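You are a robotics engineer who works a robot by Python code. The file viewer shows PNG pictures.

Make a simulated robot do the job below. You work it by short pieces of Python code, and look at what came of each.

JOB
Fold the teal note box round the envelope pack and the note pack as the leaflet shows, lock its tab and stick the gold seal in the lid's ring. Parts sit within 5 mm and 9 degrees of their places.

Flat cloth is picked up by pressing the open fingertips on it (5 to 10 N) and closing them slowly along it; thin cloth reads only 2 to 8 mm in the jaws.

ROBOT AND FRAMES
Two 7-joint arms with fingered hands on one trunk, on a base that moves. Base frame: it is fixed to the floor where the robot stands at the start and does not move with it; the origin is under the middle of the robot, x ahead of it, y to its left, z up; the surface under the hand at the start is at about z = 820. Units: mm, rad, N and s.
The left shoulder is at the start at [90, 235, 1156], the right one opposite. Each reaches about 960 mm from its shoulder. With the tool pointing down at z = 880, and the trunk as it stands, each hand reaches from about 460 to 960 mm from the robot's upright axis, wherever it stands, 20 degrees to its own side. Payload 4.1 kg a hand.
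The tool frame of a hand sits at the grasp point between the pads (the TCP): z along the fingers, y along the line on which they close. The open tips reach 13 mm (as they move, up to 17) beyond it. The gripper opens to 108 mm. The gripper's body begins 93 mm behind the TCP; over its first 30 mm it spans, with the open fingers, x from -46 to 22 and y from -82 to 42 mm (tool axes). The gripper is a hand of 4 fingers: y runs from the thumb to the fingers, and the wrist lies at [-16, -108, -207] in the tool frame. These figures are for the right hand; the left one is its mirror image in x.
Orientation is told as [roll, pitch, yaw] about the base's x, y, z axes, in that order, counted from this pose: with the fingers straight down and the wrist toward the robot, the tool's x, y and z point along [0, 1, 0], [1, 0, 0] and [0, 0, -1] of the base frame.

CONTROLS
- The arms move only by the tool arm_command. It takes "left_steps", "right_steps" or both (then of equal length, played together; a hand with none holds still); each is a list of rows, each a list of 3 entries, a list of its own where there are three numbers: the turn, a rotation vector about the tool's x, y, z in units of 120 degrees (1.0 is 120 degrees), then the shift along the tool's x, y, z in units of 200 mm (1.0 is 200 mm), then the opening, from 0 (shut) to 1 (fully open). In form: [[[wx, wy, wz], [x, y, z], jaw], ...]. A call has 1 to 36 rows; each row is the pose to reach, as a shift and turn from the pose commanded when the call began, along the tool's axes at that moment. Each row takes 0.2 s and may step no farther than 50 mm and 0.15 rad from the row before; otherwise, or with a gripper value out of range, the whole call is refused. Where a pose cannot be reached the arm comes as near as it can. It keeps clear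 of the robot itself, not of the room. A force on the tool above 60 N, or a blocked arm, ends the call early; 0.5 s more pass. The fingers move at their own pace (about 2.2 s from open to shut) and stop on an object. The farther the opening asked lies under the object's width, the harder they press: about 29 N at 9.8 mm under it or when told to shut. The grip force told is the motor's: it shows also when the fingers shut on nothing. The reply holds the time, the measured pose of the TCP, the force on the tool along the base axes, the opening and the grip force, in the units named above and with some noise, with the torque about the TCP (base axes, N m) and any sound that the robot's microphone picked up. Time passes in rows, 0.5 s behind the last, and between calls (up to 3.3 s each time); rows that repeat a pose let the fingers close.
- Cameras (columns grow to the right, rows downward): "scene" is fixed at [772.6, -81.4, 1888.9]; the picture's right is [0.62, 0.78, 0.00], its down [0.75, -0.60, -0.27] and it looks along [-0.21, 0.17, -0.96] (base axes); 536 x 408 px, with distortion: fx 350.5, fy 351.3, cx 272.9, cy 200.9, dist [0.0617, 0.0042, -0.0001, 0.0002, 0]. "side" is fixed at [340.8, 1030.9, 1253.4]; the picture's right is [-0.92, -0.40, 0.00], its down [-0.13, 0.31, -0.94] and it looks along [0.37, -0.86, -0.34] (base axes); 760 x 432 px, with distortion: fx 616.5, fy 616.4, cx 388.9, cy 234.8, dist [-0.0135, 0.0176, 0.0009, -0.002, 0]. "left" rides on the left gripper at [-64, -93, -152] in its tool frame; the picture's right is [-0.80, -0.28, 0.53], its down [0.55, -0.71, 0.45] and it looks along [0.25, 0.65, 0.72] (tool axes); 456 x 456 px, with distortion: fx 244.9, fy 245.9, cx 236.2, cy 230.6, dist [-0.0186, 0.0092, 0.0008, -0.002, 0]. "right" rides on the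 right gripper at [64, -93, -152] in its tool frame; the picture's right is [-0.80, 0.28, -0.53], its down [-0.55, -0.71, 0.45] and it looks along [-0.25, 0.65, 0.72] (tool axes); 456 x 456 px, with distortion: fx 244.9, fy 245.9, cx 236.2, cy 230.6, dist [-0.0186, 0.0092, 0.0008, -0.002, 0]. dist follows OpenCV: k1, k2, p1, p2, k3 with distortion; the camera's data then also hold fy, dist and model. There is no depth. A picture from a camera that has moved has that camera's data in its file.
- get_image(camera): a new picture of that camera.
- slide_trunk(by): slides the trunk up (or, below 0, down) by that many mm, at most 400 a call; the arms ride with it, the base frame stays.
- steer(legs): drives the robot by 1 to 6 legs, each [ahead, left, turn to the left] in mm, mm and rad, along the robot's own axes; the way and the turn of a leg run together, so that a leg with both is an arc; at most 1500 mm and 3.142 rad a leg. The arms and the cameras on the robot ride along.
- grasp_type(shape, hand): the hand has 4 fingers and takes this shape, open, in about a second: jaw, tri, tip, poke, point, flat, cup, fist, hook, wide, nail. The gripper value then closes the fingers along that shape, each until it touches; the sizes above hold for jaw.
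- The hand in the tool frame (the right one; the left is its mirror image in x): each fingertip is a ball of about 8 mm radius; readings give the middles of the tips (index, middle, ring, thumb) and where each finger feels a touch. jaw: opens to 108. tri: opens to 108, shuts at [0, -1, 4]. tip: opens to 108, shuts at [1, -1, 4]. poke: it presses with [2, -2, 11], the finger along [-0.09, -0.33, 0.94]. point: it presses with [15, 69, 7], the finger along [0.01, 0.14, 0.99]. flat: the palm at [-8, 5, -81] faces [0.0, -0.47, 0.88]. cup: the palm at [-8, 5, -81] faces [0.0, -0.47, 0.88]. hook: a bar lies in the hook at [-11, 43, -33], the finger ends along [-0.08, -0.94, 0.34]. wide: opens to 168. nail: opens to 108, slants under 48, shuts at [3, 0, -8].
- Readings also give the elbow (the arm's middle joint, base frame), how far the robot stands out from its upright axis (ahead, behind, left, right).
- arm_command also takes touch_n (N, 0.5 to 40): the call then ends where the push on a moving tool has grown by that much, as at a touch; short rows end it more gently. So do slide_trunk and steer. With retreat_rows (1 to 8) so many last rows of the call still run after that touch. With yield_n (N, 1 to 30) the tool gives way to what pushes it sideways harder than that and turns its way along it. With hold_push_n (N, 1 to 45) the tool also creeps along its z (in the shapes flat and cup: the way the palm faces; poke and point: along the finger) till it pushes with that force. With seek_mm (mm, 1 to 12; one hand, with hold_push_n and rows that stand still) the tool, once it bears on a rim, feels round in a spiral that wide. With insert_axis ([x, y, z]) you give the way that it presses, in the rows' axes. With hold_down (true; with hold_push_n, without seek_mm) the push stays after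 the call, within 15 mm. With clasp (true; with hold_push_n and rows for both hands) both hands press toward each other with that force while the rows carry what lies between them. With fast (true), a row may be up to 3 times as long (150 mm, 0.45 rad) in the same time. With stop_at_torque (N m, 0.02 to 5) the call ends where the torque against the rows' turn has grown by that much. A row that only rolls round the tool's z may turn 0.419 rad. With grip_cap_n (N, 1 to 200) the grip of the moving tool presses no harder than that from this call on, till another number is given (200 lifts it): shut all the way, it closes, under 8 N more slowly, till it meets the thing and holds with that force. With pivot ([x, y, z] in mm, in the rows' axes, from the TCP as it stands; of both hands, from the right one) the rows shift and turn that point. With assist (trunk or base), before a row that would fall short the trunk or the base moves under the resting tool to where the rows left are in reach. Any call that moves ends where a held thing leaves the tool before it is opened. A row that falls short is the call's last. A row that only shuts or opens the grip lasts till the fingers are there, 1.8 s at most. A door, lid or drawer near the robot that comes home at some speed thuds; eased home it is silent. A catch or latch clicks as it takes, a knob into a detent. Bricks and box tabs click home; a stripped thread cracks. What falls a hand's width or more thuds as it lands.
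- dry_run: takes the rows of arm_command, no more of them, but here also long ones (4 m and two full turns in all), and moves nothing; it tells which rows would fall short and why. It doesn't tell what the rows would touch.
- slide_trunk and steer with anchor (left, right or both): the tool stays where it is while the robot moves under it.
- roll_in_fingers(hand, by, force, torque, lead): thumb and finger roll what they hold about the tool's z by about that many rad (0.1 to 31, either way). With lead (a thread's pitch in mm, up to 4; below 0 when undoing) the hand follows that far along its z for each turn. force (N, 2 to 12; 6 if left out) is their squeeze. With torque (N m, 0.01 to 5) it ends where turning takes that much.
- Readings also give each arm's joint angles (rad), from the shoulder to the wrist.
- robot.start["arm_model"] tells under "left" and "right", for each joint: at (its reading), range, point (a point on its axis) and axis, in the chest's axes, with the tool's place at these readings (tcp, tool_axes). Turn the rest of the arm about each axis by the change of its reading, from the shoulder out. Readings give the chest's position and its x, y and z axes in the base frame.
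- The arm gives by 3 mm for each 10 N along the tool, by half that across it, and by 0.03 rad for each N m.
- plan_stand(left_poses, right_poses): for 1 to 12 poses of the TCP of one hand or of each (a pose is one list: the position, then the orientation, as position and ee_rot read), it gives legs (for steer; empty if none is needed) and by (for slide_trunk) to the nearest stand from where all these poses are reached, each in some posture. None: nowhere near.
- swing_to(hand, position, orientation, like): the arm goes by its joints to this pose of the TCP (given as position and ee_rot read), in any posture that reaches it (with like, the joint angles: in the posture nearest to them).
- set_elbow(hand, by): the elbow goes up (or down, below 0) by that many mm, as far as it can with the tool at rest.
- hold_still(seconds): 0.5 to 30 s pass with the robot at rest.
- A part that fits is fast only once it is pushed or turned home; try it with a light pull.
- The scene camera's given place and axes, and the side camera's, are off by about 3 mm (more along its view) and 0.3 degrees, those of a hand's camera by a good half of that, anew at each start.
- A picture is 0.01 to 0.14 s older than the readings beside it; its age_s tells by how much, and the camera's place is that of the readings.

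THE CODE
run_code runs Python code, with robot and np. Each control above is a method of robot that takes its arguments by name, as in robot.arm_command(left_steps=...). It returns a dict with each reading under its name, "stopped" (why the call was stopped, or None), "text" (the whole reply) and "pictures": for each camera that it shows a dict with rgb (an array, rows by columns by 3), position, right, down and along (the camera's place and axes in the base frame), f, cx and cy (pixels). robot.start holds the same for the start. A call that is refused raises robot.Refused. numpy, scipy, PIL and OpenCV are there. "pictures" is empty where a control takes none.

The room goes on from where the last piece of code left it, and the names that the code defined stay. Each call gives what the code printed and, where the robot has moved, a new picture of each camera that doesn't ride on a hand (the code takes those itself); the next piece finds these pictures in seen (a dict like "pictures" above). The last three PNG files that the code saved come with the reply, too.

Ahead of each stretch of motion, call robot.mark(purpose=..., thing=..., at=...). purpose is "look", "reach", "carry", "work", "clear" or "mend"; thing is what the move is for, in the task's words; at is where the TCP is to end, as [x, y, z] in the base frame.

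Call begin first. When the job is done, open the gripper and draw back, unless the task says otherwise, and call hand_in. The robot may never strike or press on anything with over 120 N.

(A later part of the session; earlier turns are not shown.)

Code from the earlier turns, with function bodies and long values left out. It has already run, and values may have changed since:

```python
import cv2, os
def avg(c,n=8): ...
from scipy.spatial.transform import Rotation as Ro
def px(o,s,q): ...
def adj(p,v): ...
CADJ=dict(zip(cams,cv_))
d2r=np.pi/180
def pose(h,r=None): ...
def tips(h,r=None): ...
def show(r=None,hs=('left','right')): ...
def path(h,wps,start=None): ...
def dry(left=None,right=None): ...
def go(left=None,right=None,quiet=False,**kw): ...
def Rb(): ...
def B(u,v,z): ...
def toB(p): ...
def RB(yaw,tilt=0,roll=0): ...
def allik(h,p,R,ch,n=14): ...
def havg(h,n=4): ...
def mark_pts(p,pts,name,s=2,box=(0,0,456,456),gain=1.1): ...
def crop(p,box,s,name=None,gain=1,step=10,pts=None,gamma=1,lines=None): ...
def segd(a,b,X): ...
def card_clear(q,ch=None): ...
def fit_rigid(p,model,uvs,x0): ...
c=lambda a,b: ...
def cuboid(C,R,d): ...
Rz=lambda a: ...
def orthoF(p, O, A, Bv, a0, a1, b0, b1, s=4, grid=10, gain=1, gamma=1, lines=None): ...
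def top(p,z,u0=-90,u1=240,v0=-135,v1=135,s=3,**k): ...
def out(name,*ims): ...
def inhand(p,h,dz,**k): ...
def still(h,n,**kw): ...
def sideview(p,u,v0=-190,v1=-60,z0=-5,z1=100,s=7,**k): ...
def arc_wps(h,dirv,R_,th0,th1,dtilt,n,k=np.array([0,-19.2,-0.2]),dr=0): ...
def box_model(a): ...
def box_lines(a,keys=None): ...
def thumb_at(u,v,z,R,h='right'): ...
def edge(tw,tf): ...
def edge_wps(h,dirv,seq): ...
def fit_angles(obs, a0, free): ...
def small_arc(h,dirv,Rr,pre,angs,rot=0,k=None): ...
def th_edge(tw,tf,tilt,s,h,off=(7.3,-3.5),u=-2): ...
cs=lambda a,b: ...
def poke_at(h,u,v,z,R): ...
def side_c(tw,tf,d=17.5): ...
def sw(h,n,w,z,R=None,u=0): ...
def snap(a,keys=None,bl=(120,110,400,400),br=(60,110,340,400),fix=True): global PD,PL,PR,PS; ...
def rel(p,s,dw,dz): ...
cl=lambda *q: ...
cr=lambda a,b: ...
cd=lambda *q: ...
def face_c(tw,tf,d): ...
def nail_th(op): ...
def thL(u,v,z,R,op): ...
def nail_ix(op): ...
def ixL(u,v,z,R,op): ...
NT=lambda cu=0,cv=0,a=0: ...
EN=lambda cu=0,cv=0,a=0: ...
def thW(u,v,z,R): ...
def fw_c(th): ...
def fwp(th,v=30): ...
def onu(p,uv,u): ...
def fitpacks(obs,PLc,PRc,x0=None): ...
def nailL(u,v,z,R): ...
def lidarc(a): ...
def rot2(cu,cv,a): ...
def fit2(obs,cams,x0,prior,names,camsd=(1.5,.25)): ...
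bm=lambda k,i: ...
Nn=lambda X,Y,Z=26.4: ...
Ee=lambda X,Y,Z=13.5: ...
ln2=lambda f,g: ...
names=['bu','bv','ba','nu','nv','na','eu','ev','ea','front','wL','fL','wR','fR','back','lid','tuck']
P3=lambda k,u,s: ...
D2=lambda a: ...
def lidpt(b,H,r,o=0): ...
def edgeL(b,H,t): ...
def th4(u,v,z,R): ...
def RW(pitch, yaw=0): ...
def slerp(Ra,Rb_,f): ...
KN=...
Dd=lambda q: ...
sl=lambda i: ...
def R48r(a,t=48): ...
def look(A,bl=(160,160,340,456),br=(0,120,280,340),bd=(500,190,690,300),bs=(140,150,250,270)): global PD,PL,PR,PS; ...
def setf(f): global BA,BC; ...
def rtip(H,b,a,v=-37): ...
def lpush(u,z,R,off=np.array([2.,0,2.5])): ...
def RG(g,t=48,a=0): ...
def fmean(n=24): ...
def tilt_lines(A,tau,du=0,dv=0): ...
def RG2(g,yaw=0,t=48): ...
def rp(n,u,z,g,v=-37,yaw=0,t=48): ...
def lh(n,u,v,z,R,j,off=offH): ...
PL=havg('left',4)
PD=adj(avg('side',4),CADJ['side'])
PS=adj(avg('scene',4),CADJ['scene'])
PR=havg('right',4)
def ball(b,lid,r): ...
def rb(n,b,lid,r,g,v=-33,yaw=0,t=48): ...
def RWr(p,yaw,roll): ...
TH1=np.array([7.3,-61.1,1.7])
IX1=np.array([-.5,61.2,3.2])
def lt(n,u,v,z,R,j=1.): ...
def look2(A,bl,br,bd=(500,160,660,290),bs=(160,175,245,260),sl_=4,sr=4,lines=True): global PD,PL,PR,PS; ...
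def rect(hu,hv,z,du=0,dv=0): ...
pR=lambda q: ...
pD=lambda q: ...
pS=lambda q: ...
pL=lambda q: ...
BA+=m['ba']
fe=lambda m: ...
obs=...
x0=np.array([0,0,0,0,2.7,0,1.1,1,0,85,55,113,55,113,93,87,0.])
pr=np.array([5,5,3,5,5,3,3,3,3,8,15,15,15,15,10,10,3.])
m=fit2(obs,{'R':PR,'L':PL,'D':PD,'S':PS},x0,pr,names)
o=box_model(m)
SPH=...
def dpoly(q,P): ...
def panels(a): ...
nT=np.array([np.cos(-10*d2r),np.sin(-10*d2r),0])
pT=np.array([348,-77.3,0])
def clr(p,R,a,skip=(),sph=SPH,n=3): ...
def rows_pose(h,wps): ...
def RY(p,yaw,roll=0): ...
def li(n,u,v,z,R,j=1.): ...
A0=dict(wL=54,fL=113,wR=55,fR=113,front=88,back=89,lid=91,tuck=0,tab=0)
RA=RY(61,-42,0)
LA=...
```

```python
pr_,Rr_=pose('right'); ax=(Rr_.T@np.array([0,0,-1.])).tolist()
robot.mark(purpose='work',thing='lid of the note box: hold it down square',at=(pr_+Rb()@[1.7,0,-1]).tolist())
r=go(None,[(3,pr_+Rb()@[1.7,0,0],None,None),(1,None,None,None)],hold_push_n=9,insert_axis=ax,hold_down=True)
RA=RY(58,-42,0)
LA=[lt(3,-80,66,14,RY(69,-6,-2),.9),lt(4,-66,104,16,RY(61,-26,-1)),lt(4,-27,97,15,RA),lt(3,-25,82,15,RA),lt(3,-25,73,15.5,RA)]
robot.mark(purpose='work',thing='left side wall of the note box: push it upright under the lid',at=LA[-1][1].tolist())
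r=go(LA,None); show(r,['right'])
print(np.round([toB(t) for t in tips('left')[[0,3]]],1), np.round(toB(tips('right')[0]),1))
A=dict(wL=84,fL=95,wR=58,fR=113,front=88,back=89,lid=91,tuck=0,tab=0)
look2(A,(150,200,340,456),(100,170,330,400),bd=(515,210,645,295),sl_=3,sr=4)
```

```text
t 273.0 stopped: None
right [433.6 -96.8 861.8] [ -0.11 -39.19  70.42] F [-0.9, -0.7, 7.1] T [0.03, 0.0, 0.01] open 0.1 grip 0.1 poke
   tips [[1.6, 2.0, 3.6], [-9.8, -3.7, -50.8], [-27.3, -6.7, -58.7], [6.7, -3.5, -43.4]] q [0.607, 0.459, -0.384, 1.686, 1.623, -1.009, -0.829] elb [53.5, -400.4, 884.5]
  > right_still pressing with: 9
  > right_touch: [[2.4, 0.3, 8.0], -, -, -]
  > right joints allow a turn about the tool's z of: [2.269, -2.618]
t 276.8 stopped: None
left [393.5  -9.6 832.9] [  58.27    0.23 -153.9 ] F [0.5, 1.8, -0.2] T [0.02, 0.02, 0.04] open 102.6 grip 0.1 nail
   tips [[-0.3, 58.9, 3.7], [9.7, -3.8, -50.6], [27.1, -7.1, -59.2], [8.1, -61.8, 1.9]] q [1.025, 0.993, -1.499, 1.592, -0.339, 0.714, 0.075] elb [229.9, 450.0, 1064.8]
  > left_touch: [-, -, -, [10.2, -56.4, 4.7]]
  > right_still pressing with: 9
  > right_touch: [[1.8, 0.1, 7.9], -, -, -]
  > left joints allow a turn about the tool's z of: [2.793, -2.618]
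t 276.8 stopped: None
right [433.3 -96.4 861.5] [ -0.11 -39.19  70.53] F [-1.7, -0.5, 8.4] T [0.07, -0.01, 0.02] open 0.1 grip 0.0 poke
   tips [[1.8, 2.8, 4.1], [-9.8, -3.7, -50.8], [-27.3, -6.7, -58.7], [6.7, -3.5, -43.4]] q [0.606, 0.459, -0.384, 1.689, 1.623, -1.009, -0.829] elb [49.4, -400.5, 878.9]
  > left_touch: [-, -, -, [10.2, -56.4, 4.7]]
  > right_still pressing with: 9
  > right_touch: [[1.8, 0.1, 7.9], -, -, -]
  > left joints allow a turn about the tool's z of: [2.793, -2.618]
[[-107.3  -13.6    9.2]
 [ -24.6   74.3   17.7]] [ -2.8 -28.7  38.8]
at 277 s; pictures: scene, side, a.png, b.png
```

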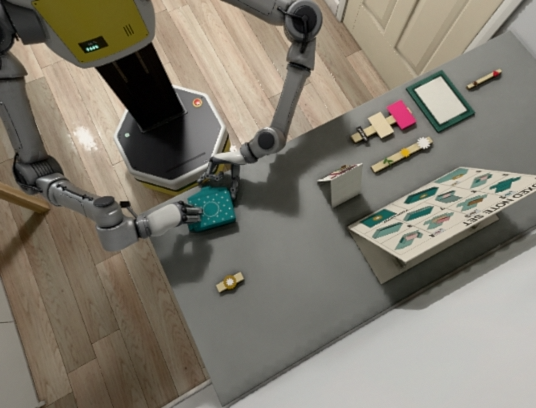

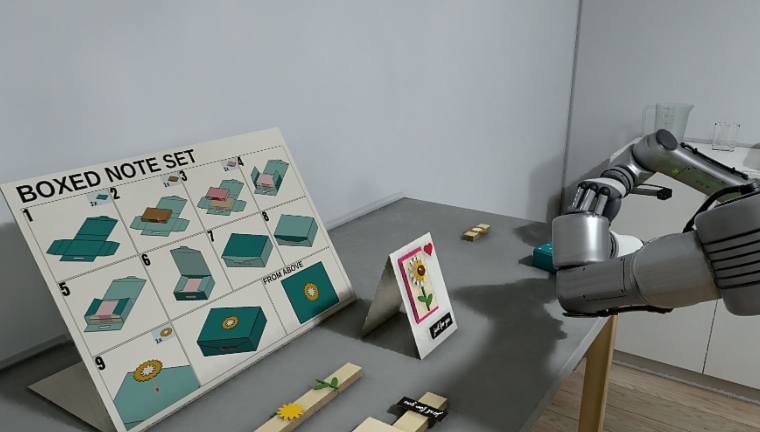

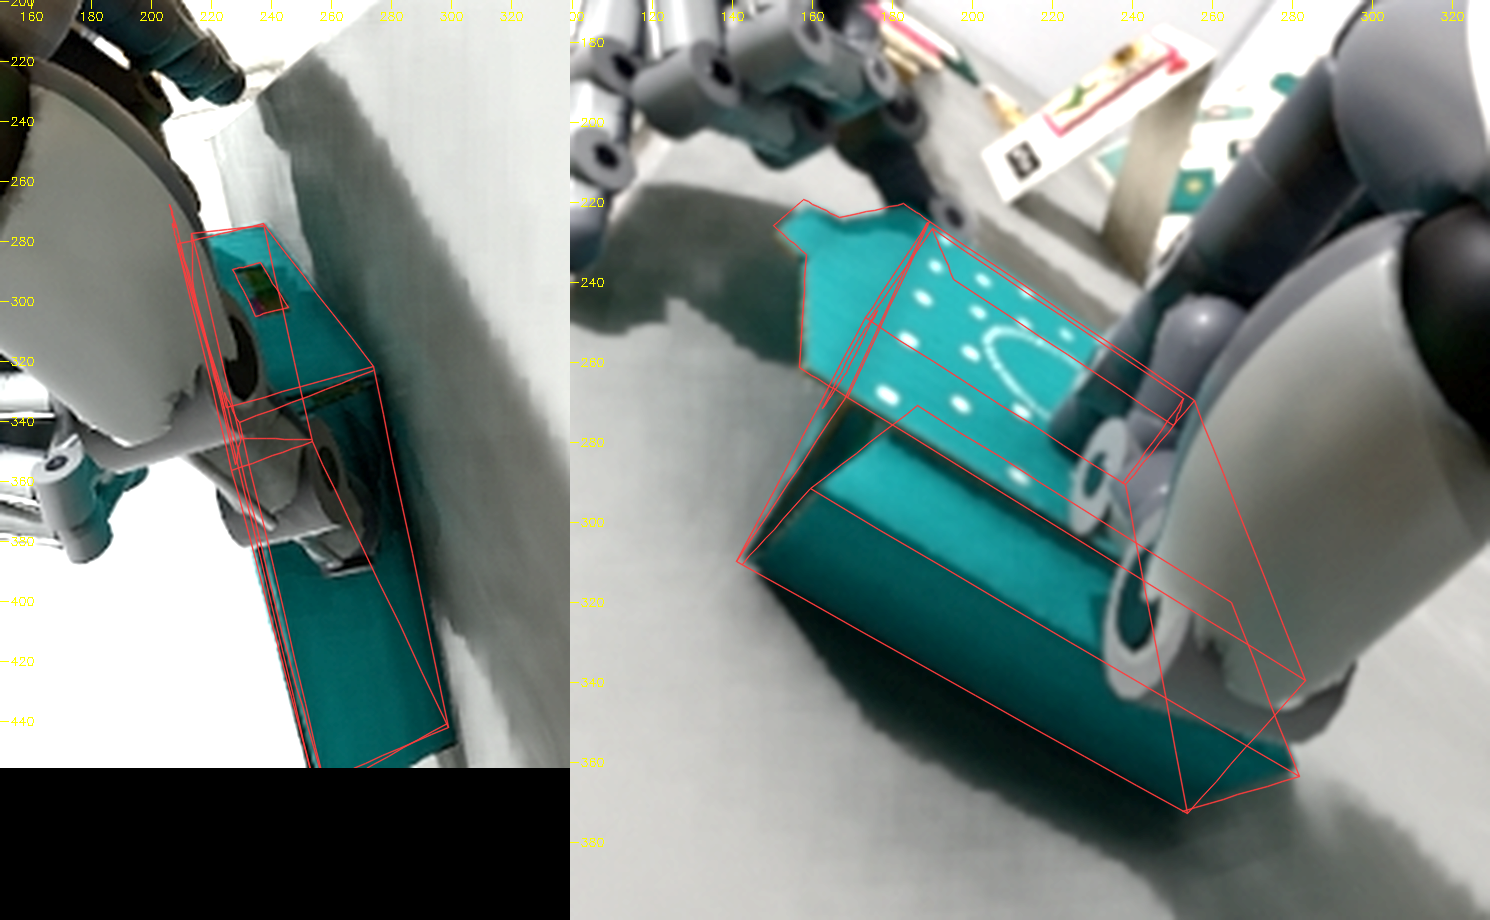

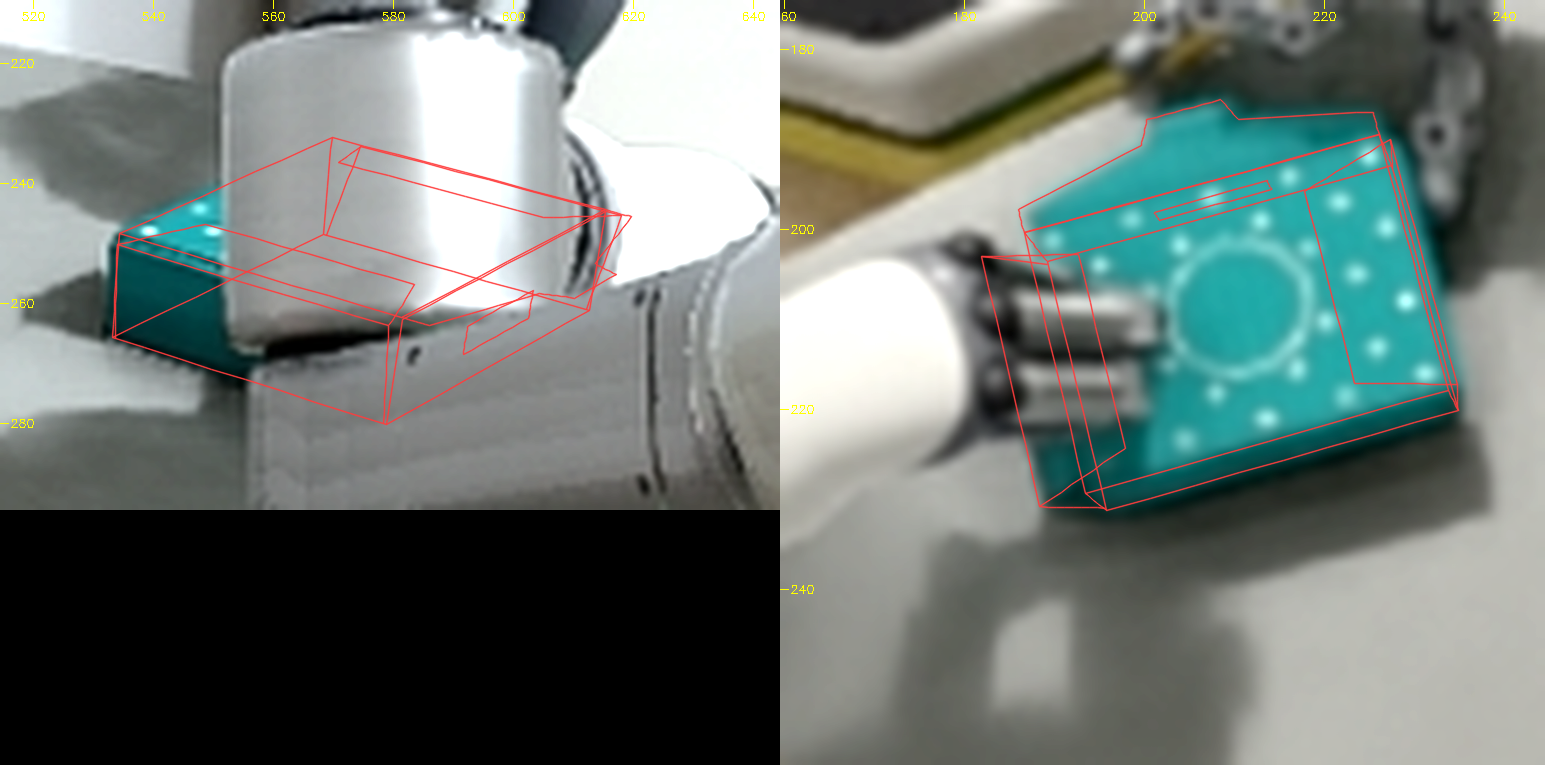

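```python
pl,Rl=pose('left')
r=go([(4,pl+Rb()@[0,-8.8,-0.5],None,None)],None,touch_n=4); show(r,['right'])
print(np.round([toB(t) for t in tips('left')[[0,3]]],1), np.round(toB(tips('right')[0]),1))
BC=B(0,1,0); BCb=BC.copy(); BCa=BC.copy(); BAa=BAb=BA
A=dict(wL=104,fL=77,wR=58,fR=113,front=89,back=88.5,lid=91.5,tuck=0,tab=0)
PL=havg('left',4);PD=adj(avg('side',4),CADJ['side']);PR=havg('right',4); ln=box_lines(A,['floor','wL','front','back'])
out('a.png',crop(PL,(195,260,315,456),5,None,2.2,20,gamma=.75),crop(PL,(195,260,315,456),5,None,2.2,20,gamma=.75,lines=ln),crop(PD,(520,230,570,280),12,None,2.2,10,gamma=.75,lines=ln))
```

```text
t 278.1 stopped: None
left [391.1 -17.5 831.5] [  58.38    0.34 -153.9 ] F [1.2, 1.5, 0.3] T [0.01, -0.04, 0.03] open 98.9 grip 0.1 nail
   tips [[-0.3, 58.9, 3.7], [9.7, -3.8, -50.6], [27.1, -7.1, -59.2], [6.9, -58.6, 1.6]] q [1.028, 0.981, -1.503, 1.599, -0.344, 0.693, 0.084] elb [235.3, 444.1, 1067.1]
  > left_touch: [-, -, -, [5.9, -54.9, 7.0]]
  > right_still pressing with: 9
  > right_touch: [[2.0, 0.1, 7.7], -, -, -]
  > left joints allow a turn about the tool's z of: [2.793, -2.618]
t 278.1 stopped: None
right [432.9 -96.2 858.1] [ -0.11 -39.19  70.42] F [-1.4, -0.4, 7.3] T [0.04, 0.01, 0.02] open 0.1 grip 0.1 poke
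   tips [[1.8, 2.8, 4.1], [-9.8, -3.7, -50.8], [-27.3, -6.7, -58.7], [6.7, -3.5, -43.4]] q [0.606, 0.457, -0.384, 1.686, 1.623, -1.009, -0.833] elb [46.3, -400.9, 881.6]
  > left_touch: [-, -, -, [5.9, -54.9, 7.0]]
  > right_still pressing with: 9
  > right_touch: [[2.0, 0.1, 7.7], -, -, -]
  > left joints allow a turn about the tool's z of: [2.793, -2.618]
[[-106.6  -21.8    7.7]
 [ -26.7   64.3   15.6]] [ -3.2 -28.6  35.4]
at 279 s; pictures: scene, side, a.png
```

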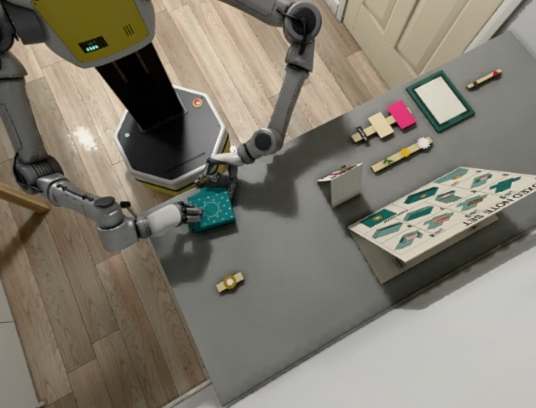

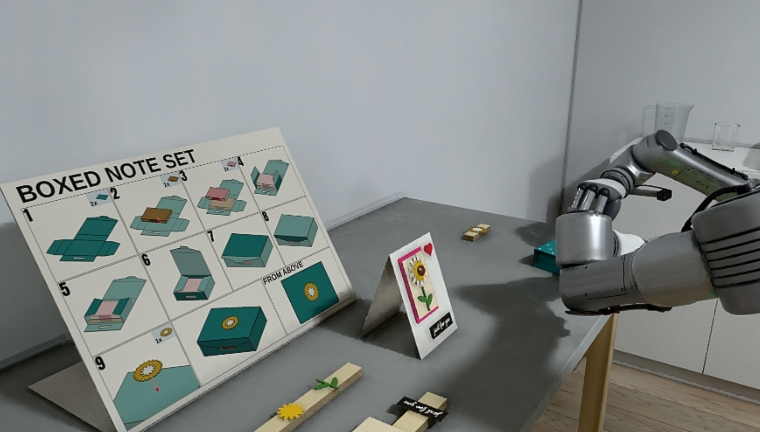

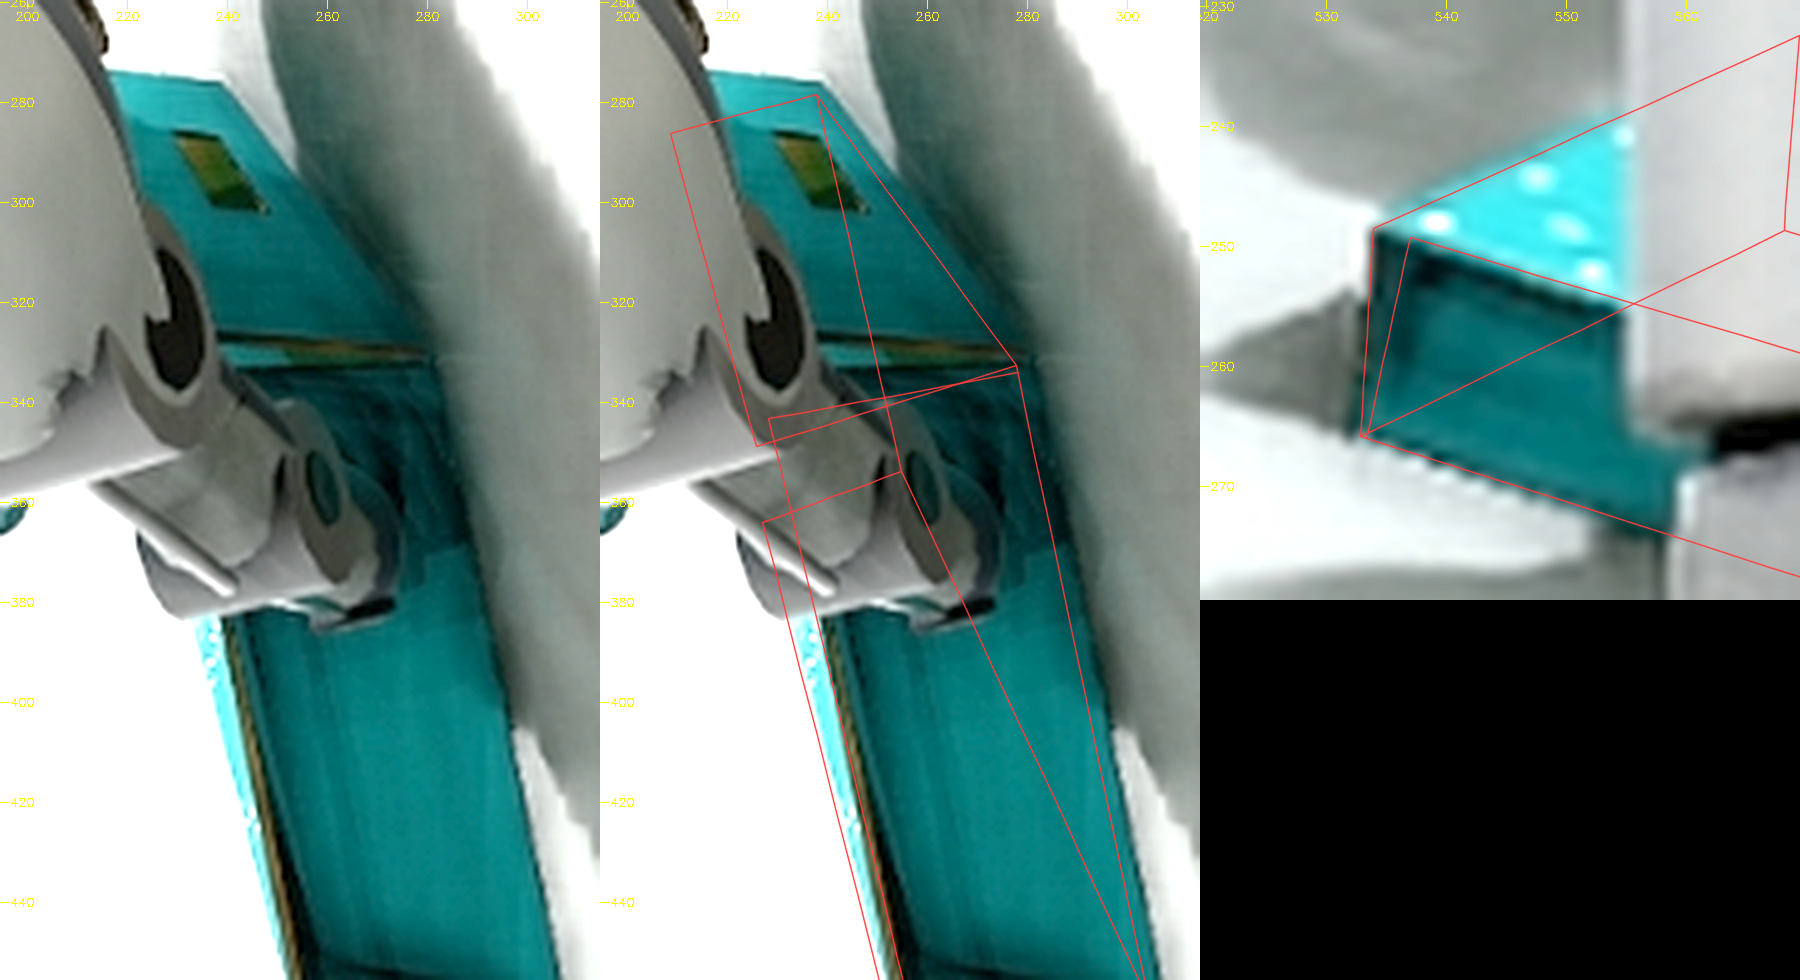

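```python
A=dict(wL=104,fL=77,wR=58,fR=113,front=68,back=88.5,lid=91.5,tuck=0,tab=0); ln=box_lines(A)
PS=adj(avg('scene',4),CADJ['scene'])
out('a.png',crop(PR,(120,200,300,385),5,None,2.0,20,gamma=.75),crop(PR,(120,200,300,385),5,None,2.0,20,gamma=.75,lines=ln))
out('b.png',crop(PL,(200,260,330,456),5,None,2.2,20,gamma=.75,lines=ln),crop(PS,(170,175,245,250),12,None,1.5,10,gamma=.8,lines=ln))
```

```text
at 281 s; pictures: a.png, b.png
```

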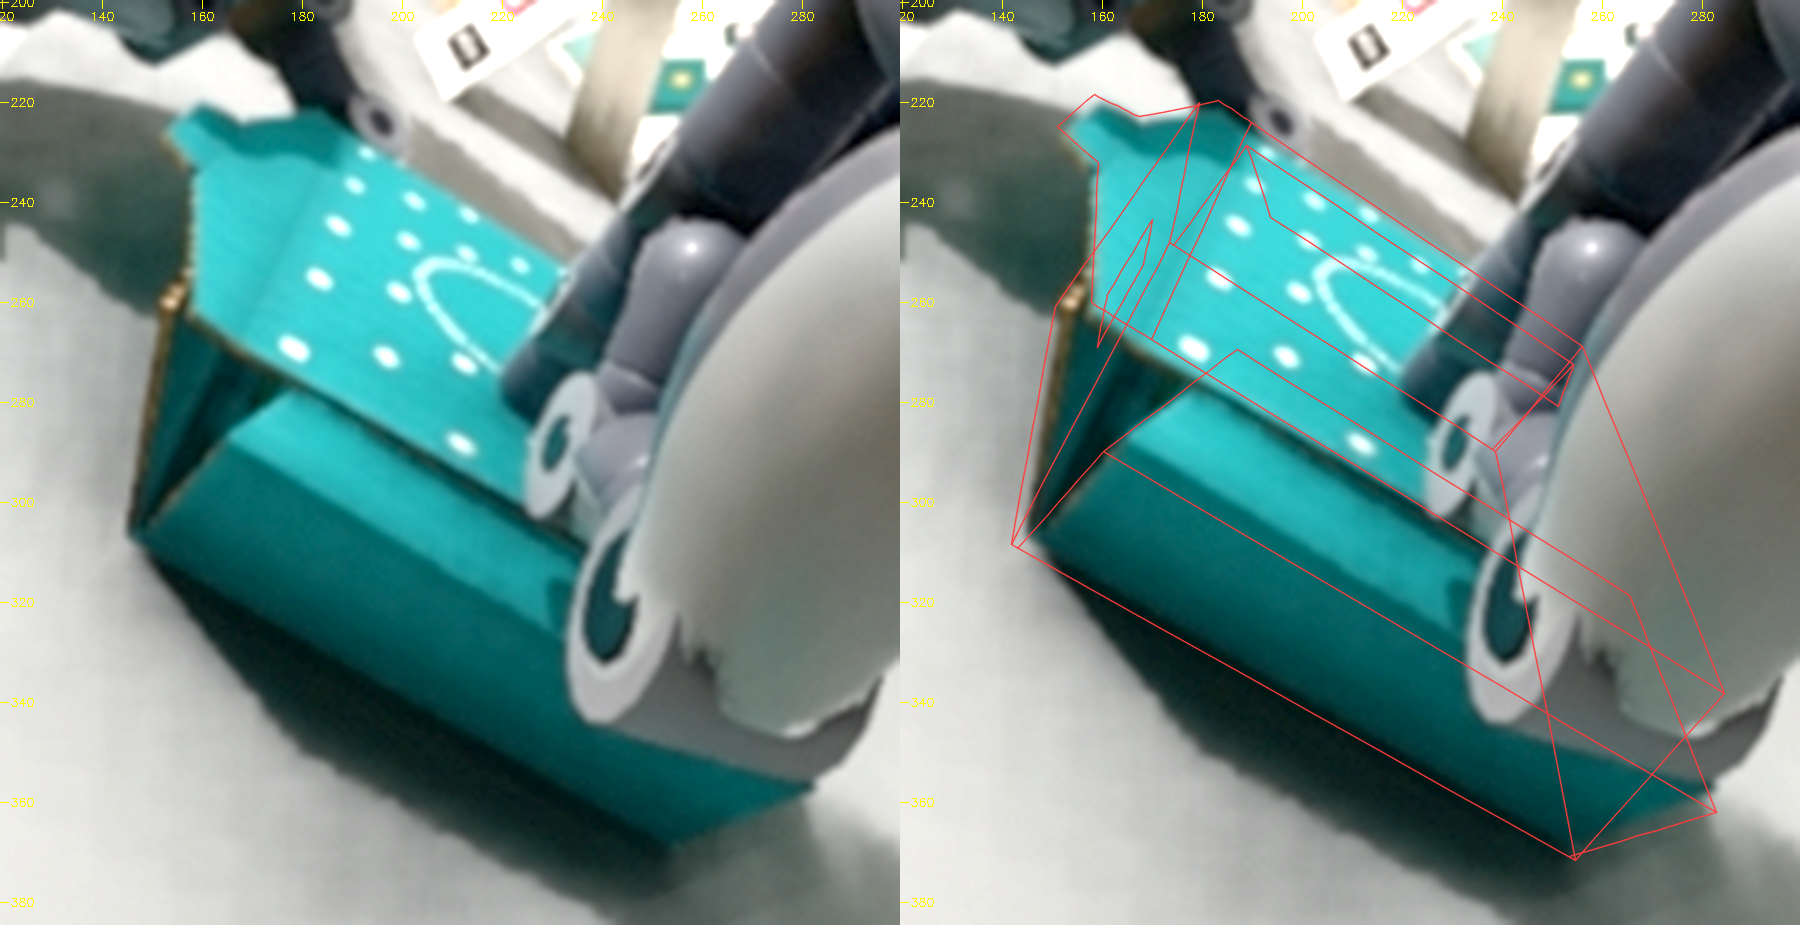

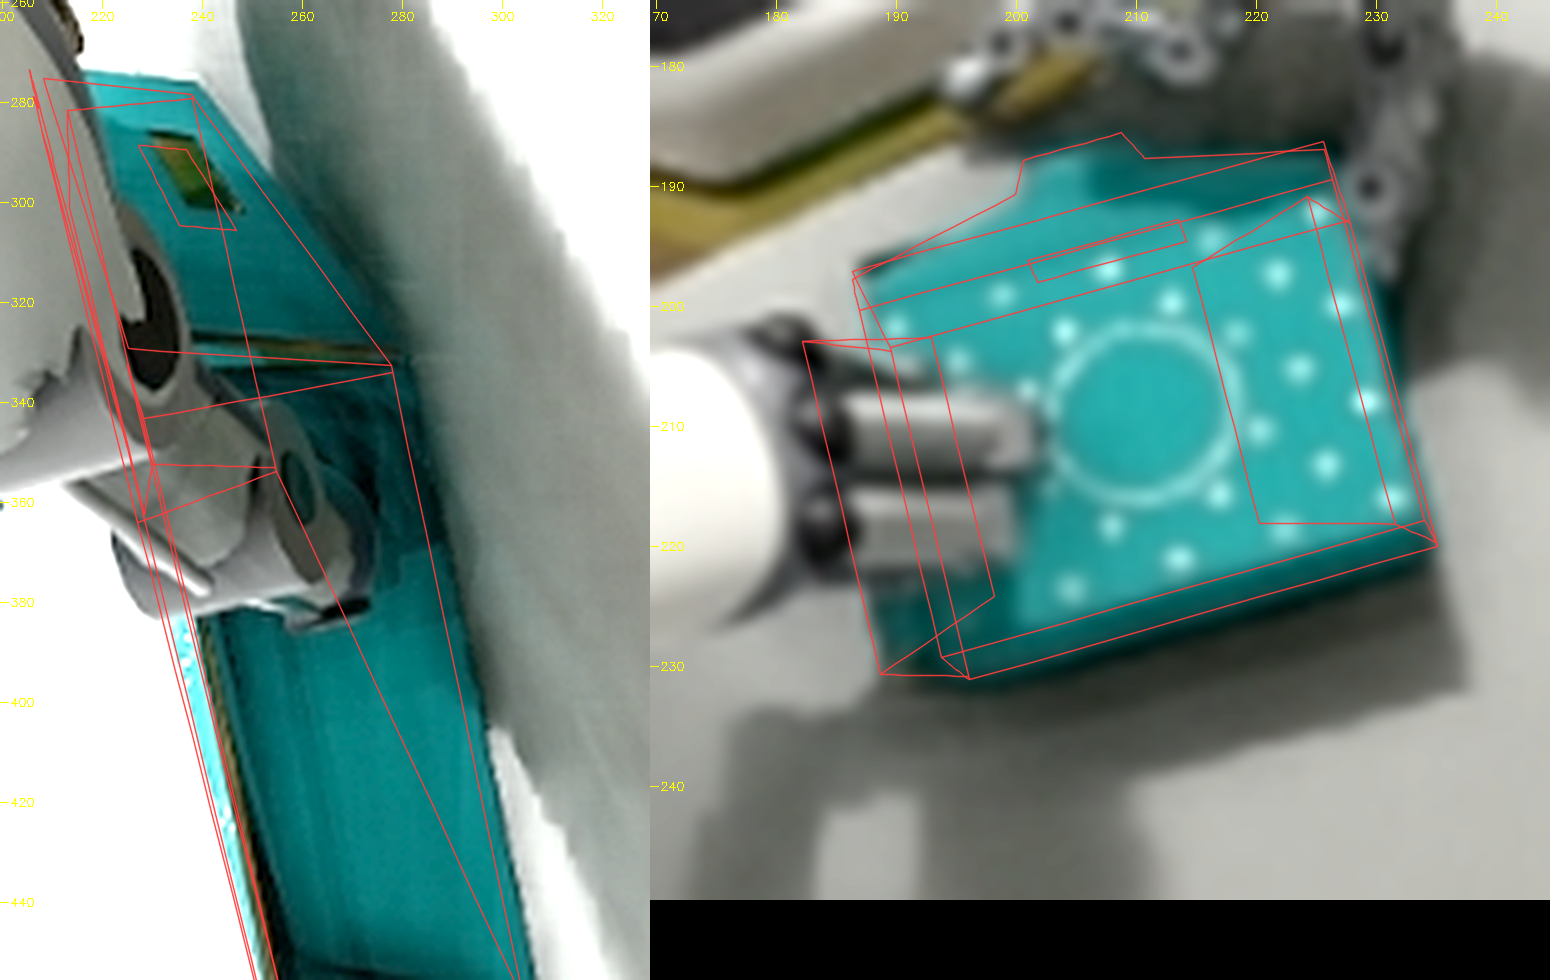

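```python
pR=lambda q:px((120,200),5,q); pD=lambda q:px((520,230),12,(q[0]-1200,q[1])); pS=lambda q:px((170,175),12,(q[0]-650,q[1])); pL=lambda q:px((195,260),5,q)
fl=lambda m:np.array([box_model(m)['front'][0],box_model(m)['front'][1]])
le=lambda m:np.array([box_model(m)['lid'][0],box_model(m)['lid'][1]]); wt=lambda m:np.array([box_model(m)['wL'][1],box_model(m)['wL'][2]]); wf=lambda m:np.array([box_model(m)['wL'][2],box_model(m)['wL'][3]])
obs=[('R',pR((189,313)),bm('tuck',6)),('R',pR((322,110)),bm('tuck',1)),('R',pR((815,790)),bm('wR',1)),('R',pR((228,441)),bm('wR',2)),('R',pR((131,540)),bm('floor',2)),('R',pR((672,851)),bm('floor',1)),('R',pR((170,300)),bm('front',2)),
('D',pD((1372,226)),bm('back',1)),('D',pD((1345,437)),bm('floor',0)),
('L',pL((437,360)),bm('floor',3)),('L',pL((222,82)),bm('floor',2)),('L',pL((218,134)),sl(3)),('L',pL((173,131)),sl(2)),('L',pL((271,212)),sl(0)),('L',pL((220,336)),fl),('L',pL((226,622)),le),('L',pL((292,975)),le),('L',pL((240,366)),wf),
('S',pS((872,283)),bm('tuck',6)),('S',pS((1437,560)),bm('floor',0)),('S',pS((975,692)),bm('floor',1))]
x0=np.array([1,0,0,0,2.7,0,1.1,1,0,70,106,77,62,113,91,91,0.]); pr=np.array([5,5,3,5,5,3,3,3,3,8,15,15,15,15,10,10,8.])
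m=fit2(obs,{'R':PR,'L':PL,'D':PD,'S':PS},x0,pr,names)
o=box_model(m); print(o['lid'][1],o['front'][1],o['wL'][1])
```

```text
cams [-1.7 -0.6  1.  -0.2 -0.1  0.   3.1 -0.9  1.5  0.   0.1  0.1  0.   0.  -0.   0.  -0.   0.  -0.1  0.1  0.   0.1  0.1 -0. ]
{'bu': (1.1, 1.4), 'bv': (2.8, 1.4), 'ba': (-0.4, 0.3), 'nu': (0.0, 5.0), 'nv': (2.7, 5.0), 'na': (-0.0, 3.0), 'eu': (1.1, 3.0), 'ev': (1.0, 3.0), 'ea': (-0.0, 3.0), 'front': (66.5, 0.8), 'wL': (121.6, 2.0), 'fL': (77.0, 15.0), 'wR': (60.5, 0.9), 'fR': (113.0, 15.0), 'back': (91.0, 0.8), 'lid': (90.8, 0.9), 'tuck': (-4.1, 5.7)}
[[0.1, -0.1], [-0.5, 0.3], [0.1, 0.4], [-0.1, -0.6], [-0.1, -0.5], [1.1, -0.2], [-0.3, 1.1], [-0.4, 0.3], [0.2, -0.2], [-1.1, -0.4], [0.0, 0.2], [0.4, -0.0], [-0.3, -0.7], [0.4, 0.5], [0.5, 0.0], [0.3, 0.0], [-0.6, 0.0], [-0.0, 0.0], [-0.7, 0.1], [0.8, -0.3], [0.1, -0.4]]
[-48.04  62.    30.91] [-59.18  62.    30.56] [45.   45.51 27.14]
at 281 s; pictures: none, as the robot has not moved
```

```python
BC=B(m['bu'],m['bv']-.5,0); BA+=m['ba']; BCb=BC.copy(); BCa=BC.copy(); BAa=BAb=BA
A0=dict(wL=91,fL=89,wR=61,fR=112,front=67,back=90,lid=90,tuck=0,tab=0)
RBk=RY(60,42,0)
LB=[lt(3,-30,80,17,RA),lt(4,-76,84,20,RY(60,-24)),li(5,-104,-62,20,RY(62,4)),li(5,-72,-100,19,RY(61,28)),li(4,-14,-93,17,RBk),li(3,-12,-74,17,RBk),li(3,-12,-64.5,17,RBk)]
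pr_,Rr_=pose('right')
RSP=[(pr_+Rr_@np.array(c),r) for c,r in [(KN['thIP'],11),(KN['thMCP'],18),(KN['thtip'],9),(KN['DIP'],9),(KN['PIP'],10),([5,-45,-85],24),([3,25,-85],15),([64,-93,-152],20),([30,-70,-125],20)]]
for i,(p,R) in enumerate(rows_pose('left',LB)):
    hh=min((round(float(np.linalg.norm(p+R@np.array(c,float)-w)-r-r2)),k,j) for k,(c,r) in SPH.items() for j,(w,r2) in enumerate(RSP))
    print(i+1,np.round(toB(p+R@IX1)),clr(p,R,dict(A0,wR=107,fR=74) if i>21 else A0),hh)
dry(LB,None)
```

```text
1 [-110.  -22.    8.] [(-3.2, 'thtip', 'wL'), (-0.2, 'thd', 'wL'), (3.7, 'thIP', 'wL')] (94, 'rPIP', 3)
2 [-112.  -14.    9.] [(4.2, 'thtip', 'wL'), (7.2, 'thd', 'wL'), (9.1, 'thtip', 'table')] (99, 'rPIP', 3)
3 [-113.  -10.   10.] [(9.1, 'thtip', 'wL'), (9.6, 'thtip', 'table'), (11.6, 'ixtip', 'table')] (103, 'rPIP', 3)
4 [-116.  -11.   10.] [(10.2, 'thtip', 'table'), (10.8, 'thtip', 'wL'), (13.5, 'thd', 'wL')] (106, 'ixtip', 3)
5 [-121.  -16.   11.] [(10.9, 'thtip', 'table'), (12.1, 'thtip', 'front'), (12.2, 'thtip', 'wL')] (110, 'ixtip', 3)
6 [-126.  -22.   12.] [(11.7, 'thtip', 'table'), (14.1, 'thtip', 'front'), (16.8, 'thd', 'table')] (113, 'ixtip', 3)
7 [-128.  -27.   12.] [(12.6, 'thtip', 'table'), (17.6, 'thd', 'table'), (20.5, 'thtip', 'front')] (114, 'ixtip', 3)
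8 [-126.  -32.   14.] [(14.0, 'thtip', 'table'), (18.9, 'thd', 'table'), (22.7, 'thIP', 'table')] (111, 'ixtip', 3)
9 [-122.  -39.   16.] [(16.0, 'thtip', 'table'), (20.8, 'thd', 'table'), (24.5, 'thIP', 'table')] (106, 'ixtip', 3)
10 [-116.  -47.   18.] [(18.1, 'thtip', 'table'), (22.7, 'thd', 'table'), (25.3, 'ixtip', 'table')] (99, 'ixtip', 0)
11 [-110.  -55.   19.] [(19.6, 'thtip', 'table'), (22.8, 'ixtip', 'table'), (24.3, 'thd', 'table')] (91, 'ixtip', 0)
12 [-104.  -62.   20.] [(20.2, 'thtip', 'table'), (20.3, 'ixtip', 'table'), (26.0, 'thd', 'table')] (83, 'ixtip', 0)
13 [-98. -70.  20.] [(17.7, 'ixtip', 'table'), (20.4, 'thtip', 'table'), (28.1, 'thd', 'table')] (77, 'ixtip', 0)
14 [-92. -78.  20.] [(15.5, 'ixtip', 'table'), (22.0, 'thtip', 'table'), (29.9, 'ixtip', 'front')] (70, 'ixtip', 0)
15 [-85. -87.  20.] [(13.8, 'ixtip', 'table'), (24.3, 'thtip', 'table'), (27.1, 'ixDIP', 'table')] (64, 'ixtip', 1)
16 [-78. -95.  19.] [(12.9, 'ixtip', 'table'), (24.4, 'ixDIP', 'table'), (26.9, 'thtip', 'table')] (56, 'ixtip', 1)
17 [ -72. -100.   19.] [(12.6, 'ixtip', 'table'), (22.0, 'ixDIP', 'table'), (28.2, 'ixtip', 'fR')] (50, 'ixtip', 1)
18 [ -60. -101.   19.] [(12.1, 'ixtip', 'table'), (19.6, 'ixDIP', 'table'), (21.7, 'ixtip', 'fR')] (39, 'ixtip', 1)
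19 [-42. -99.  18.] [(11.5, 'ixtip', 'table'), (15.9, 'ixtip', 'fR'), (15.9, 'ixtip', 'wR')] (26, 'ixtip', 1)
20 [-24. -96.  17.] [(10.9, 'ixtip', 'table'), (13.1, 'ixtip', 'fR'), (13.1, 'ixtip', 'wR')] (17, 'ixDIP', 1)
21 [-14. -93.  17.] [(9.8, 'mDIP', 'front'), (9.8, 'mDIP', 'tuck'), (10.6, 'ixtip', 'table')] (10, 'ixDIP', 1)
22 [-12. -88.  17.] [(6.6, 'ixtip', 'wR'), (6.9, 'mDIP', 'tuck'), (7.2, 'ixtip', 'fR')] (11, 'ixDIP', 1)
23 [-12. -80.  17.] [(3.7, 'mmid', 'tuck'), (5.4, 'mDIP', 'tuck'), (6.2, 'mmid', 'front')] (12, 'ixDIP', 0)
24 [-12. -74.  17.] [(2.8, 'mPIP', 'tuck'), (3.0, 'mmid', 'tuck'), (3.2, 'mPIP', 'lid')] (10, 'ixDIP', 0)
25 [-12. -70.  17.] [(1.0, 'mPIP', 'tuck'), (1.4, 'mPIP', 'lid'), (2.8, 'mmid', 'tuck')] (10, 'ixDIP', 0)
26 [-12. -66.  17.] [(0.4, 'ixtip', 'wR'), (0.6, 'mPIP', 'tuck'), (1.0, 'mPIP', 'lid')] (10, 'ixDIP', 0)
27 [-12. -64.  17.] [(-1.0, 'ixtip', 'wR'), (0.6, 'mPIP', 'tuck'), (1.0, 'mPIP', 'lid')] (11, 'ixDIP', 0)
{'left_steps': (27, array([14.9,  0.1]))}
every row is in reach
left fingertips at the last pose, as now bent (base frame): [[412.0, -118.0, 838.0], [352.0, -72.0, 874.0], [351.0, -68.0, 893.0], [374.0, -6.0, 845.0]]
at 283 s; pictures: scene, side
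```

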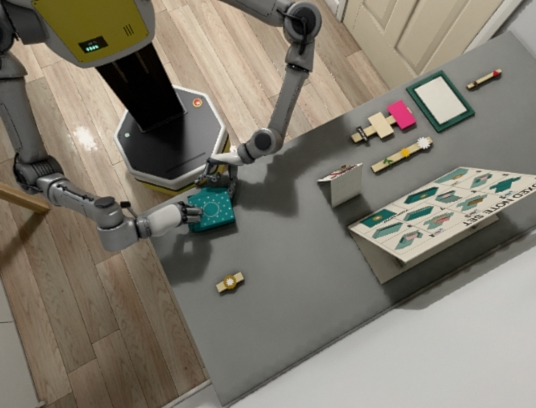

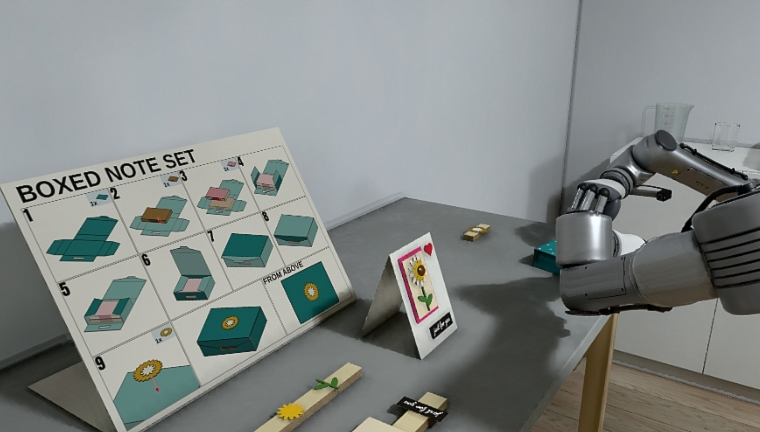

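```python
RBk=RY(58,45,0)
LB=[lt(3,-30,80,17,RA),lt(3,-72,84,20,RY(60,-26)),li(4,-104,-60,20,RY(62,4)),li(4,-72,-98,19,RY(60,30)),li(4,-19,-90,17,RBk)]
pr_,Rr_=pose('right')
robot.mark(purpose='reach',thing='right side wall of the note box',at=LB[-1][1].tolist())
r=go(LB,[(3,pr_+Rb()@[0.6,0,7.0],None,None)])
print(np.round([toB(t) for t in tips('left')[[0,3]]],1), np.round(toB(tips('right')[0]),1))
A=dict(wL=92,fL=88,wR=62,fR=111,front=67,back=90,lid=90,tuck=0,tab=0)
look2(A,(150,150,340,400),(110,190,310,390),bd=(515,210,645,295),sl_=4,sr=4)
```

```text
t 286.9 stopped: None
left [369.7 -84.7 840.5] [ 57.81   0.11 -67.67] F [-0.4, -0.8, -0.4] T [0.02, 0.02, -0.01] open 102.8 grip 0.0 nail
   tips [[-0.3, 58.9, 3.7], [9.7, -3.8, -50.6], [27.1, -7.1, -59.2], [6.9, -61.1, 1.7]] q [0.846, 0.429, -1.408, 2.019, -0.258, -1.555, 0.323] elb [222.9, 281.5, 919.4]
right [434.6 -97.3 861.6] [ -0.11 -38.96  70.42] F [0.3, 1.1, 1.2] T [0.01, 0.03, -0.01] open 0.1 grip 0.0 poke
   tips [[1.8, 2.8, 4.1], [-9.8, -3.7, -50.8], [-27.3, -6.7, -58.7], [6.7, -3.5, -43.4]] q [0.609, 0.461, -0.384, 1.689, 1.62, -1.009, -0.822] elb [49.5, -399.8, 881.0]
  > right_touch: [[1.7, -0.9, 8.9], -, -, -]
  > left joints allow a turn about the tool's z of: [2.094, -1.92]
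  > right joints allow a turn about the tool's z of: [1.92, -2.618]
[[ -21.4  -89.8   16.9]
 [-104.3   -3.    24.3]] [ -2.2 -32.3  38.9]
at 287 s; pictures: scene, side, a.png, b.png
```

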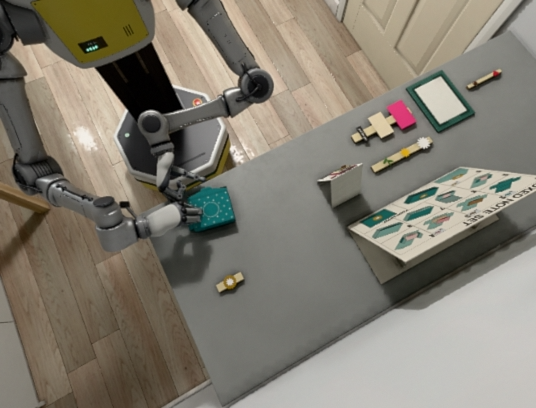

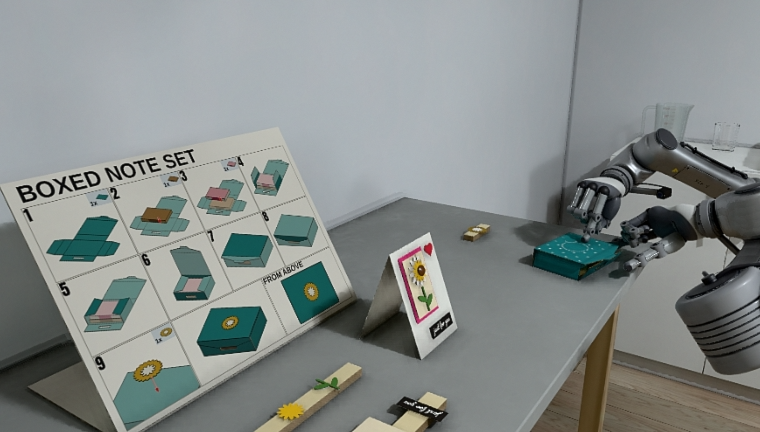

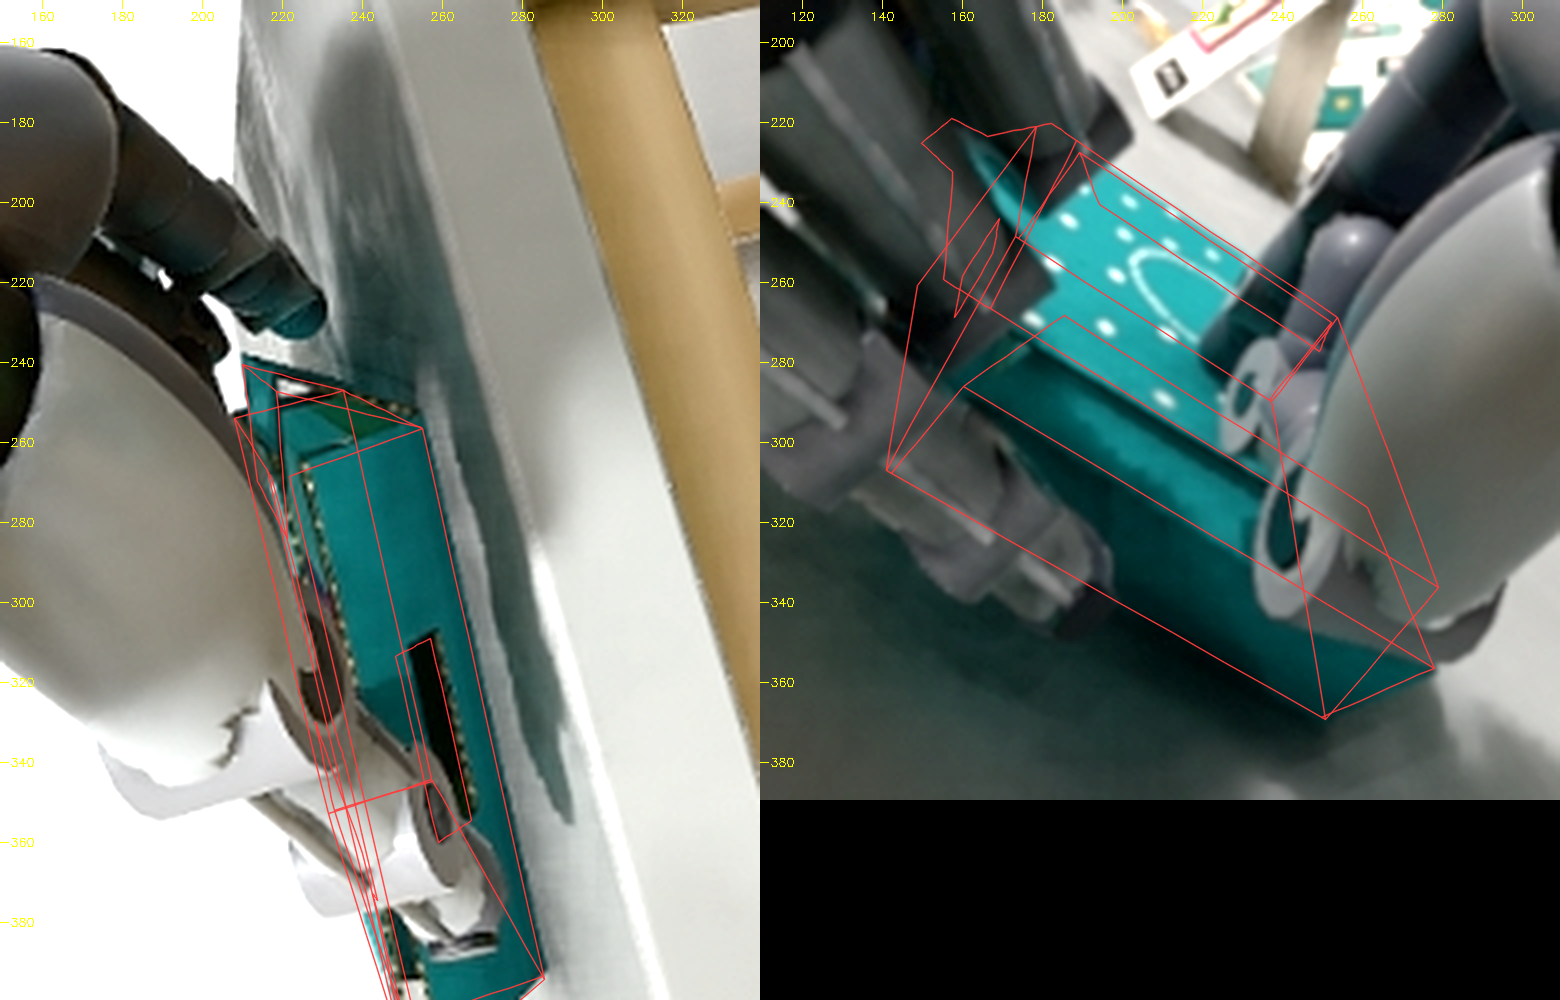

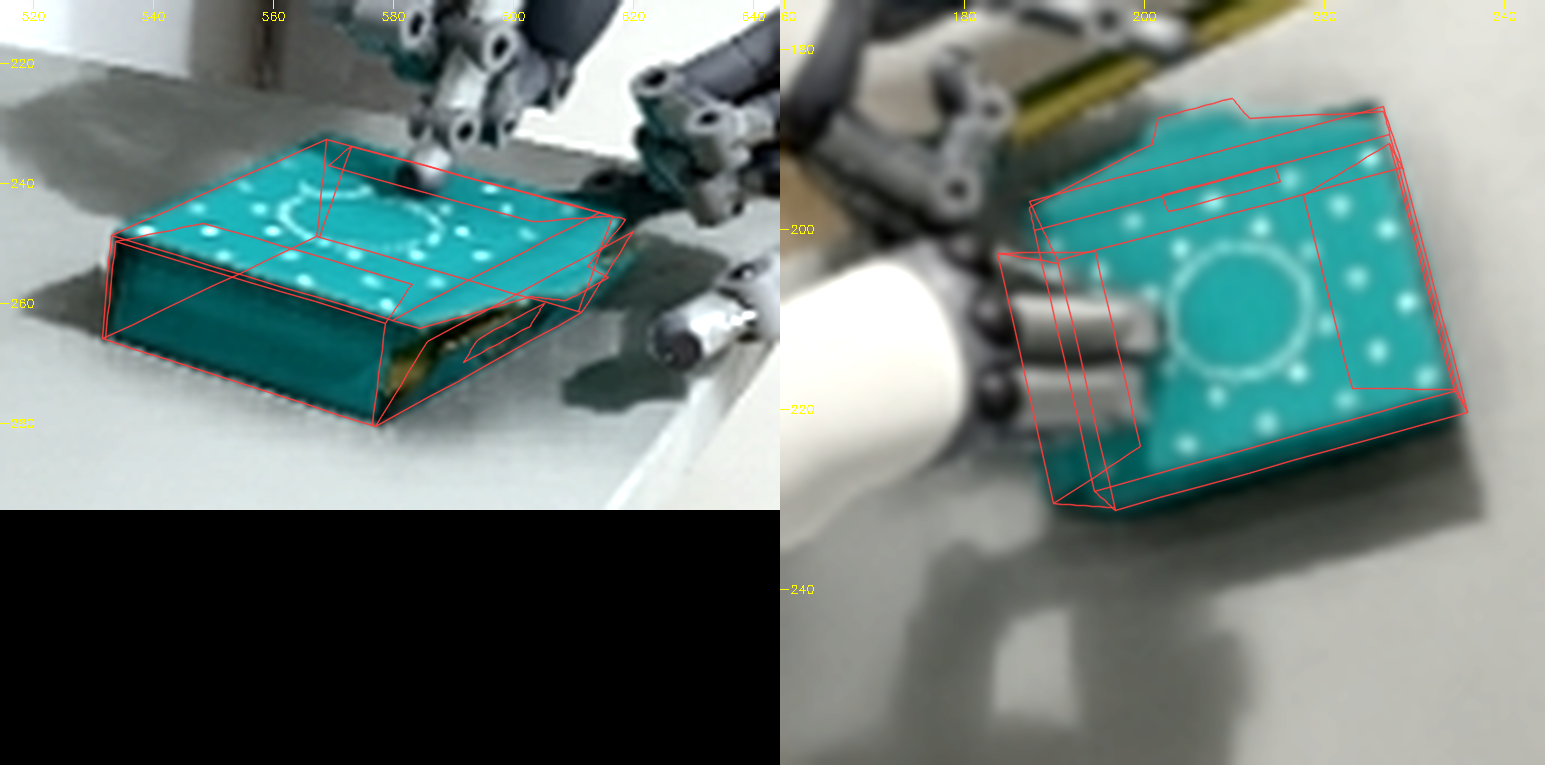

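```python
PD=adj(avg('side',12),CADJ['side']); PL=havg('left',10)
ln=box_lines(A,['floor','wL','front','lid','wR'])
out('b.png',crop(PD,(525,240,615,290),14,None,3.0,10,gamma=.75))
out('c.png',crop(PD,(525,240,615,290),14,None,3.0,10,gamma=.75,lines=ln))
out('a.png',crop(PL,(200,230,290,320),8,None,2.5,10,gamma=.75),crop(PL,(220,366,310,456),8,None,2.5,10,gamma=.75))
```

```text
at 287 s; pictures: b.png, c.png, a.png
```

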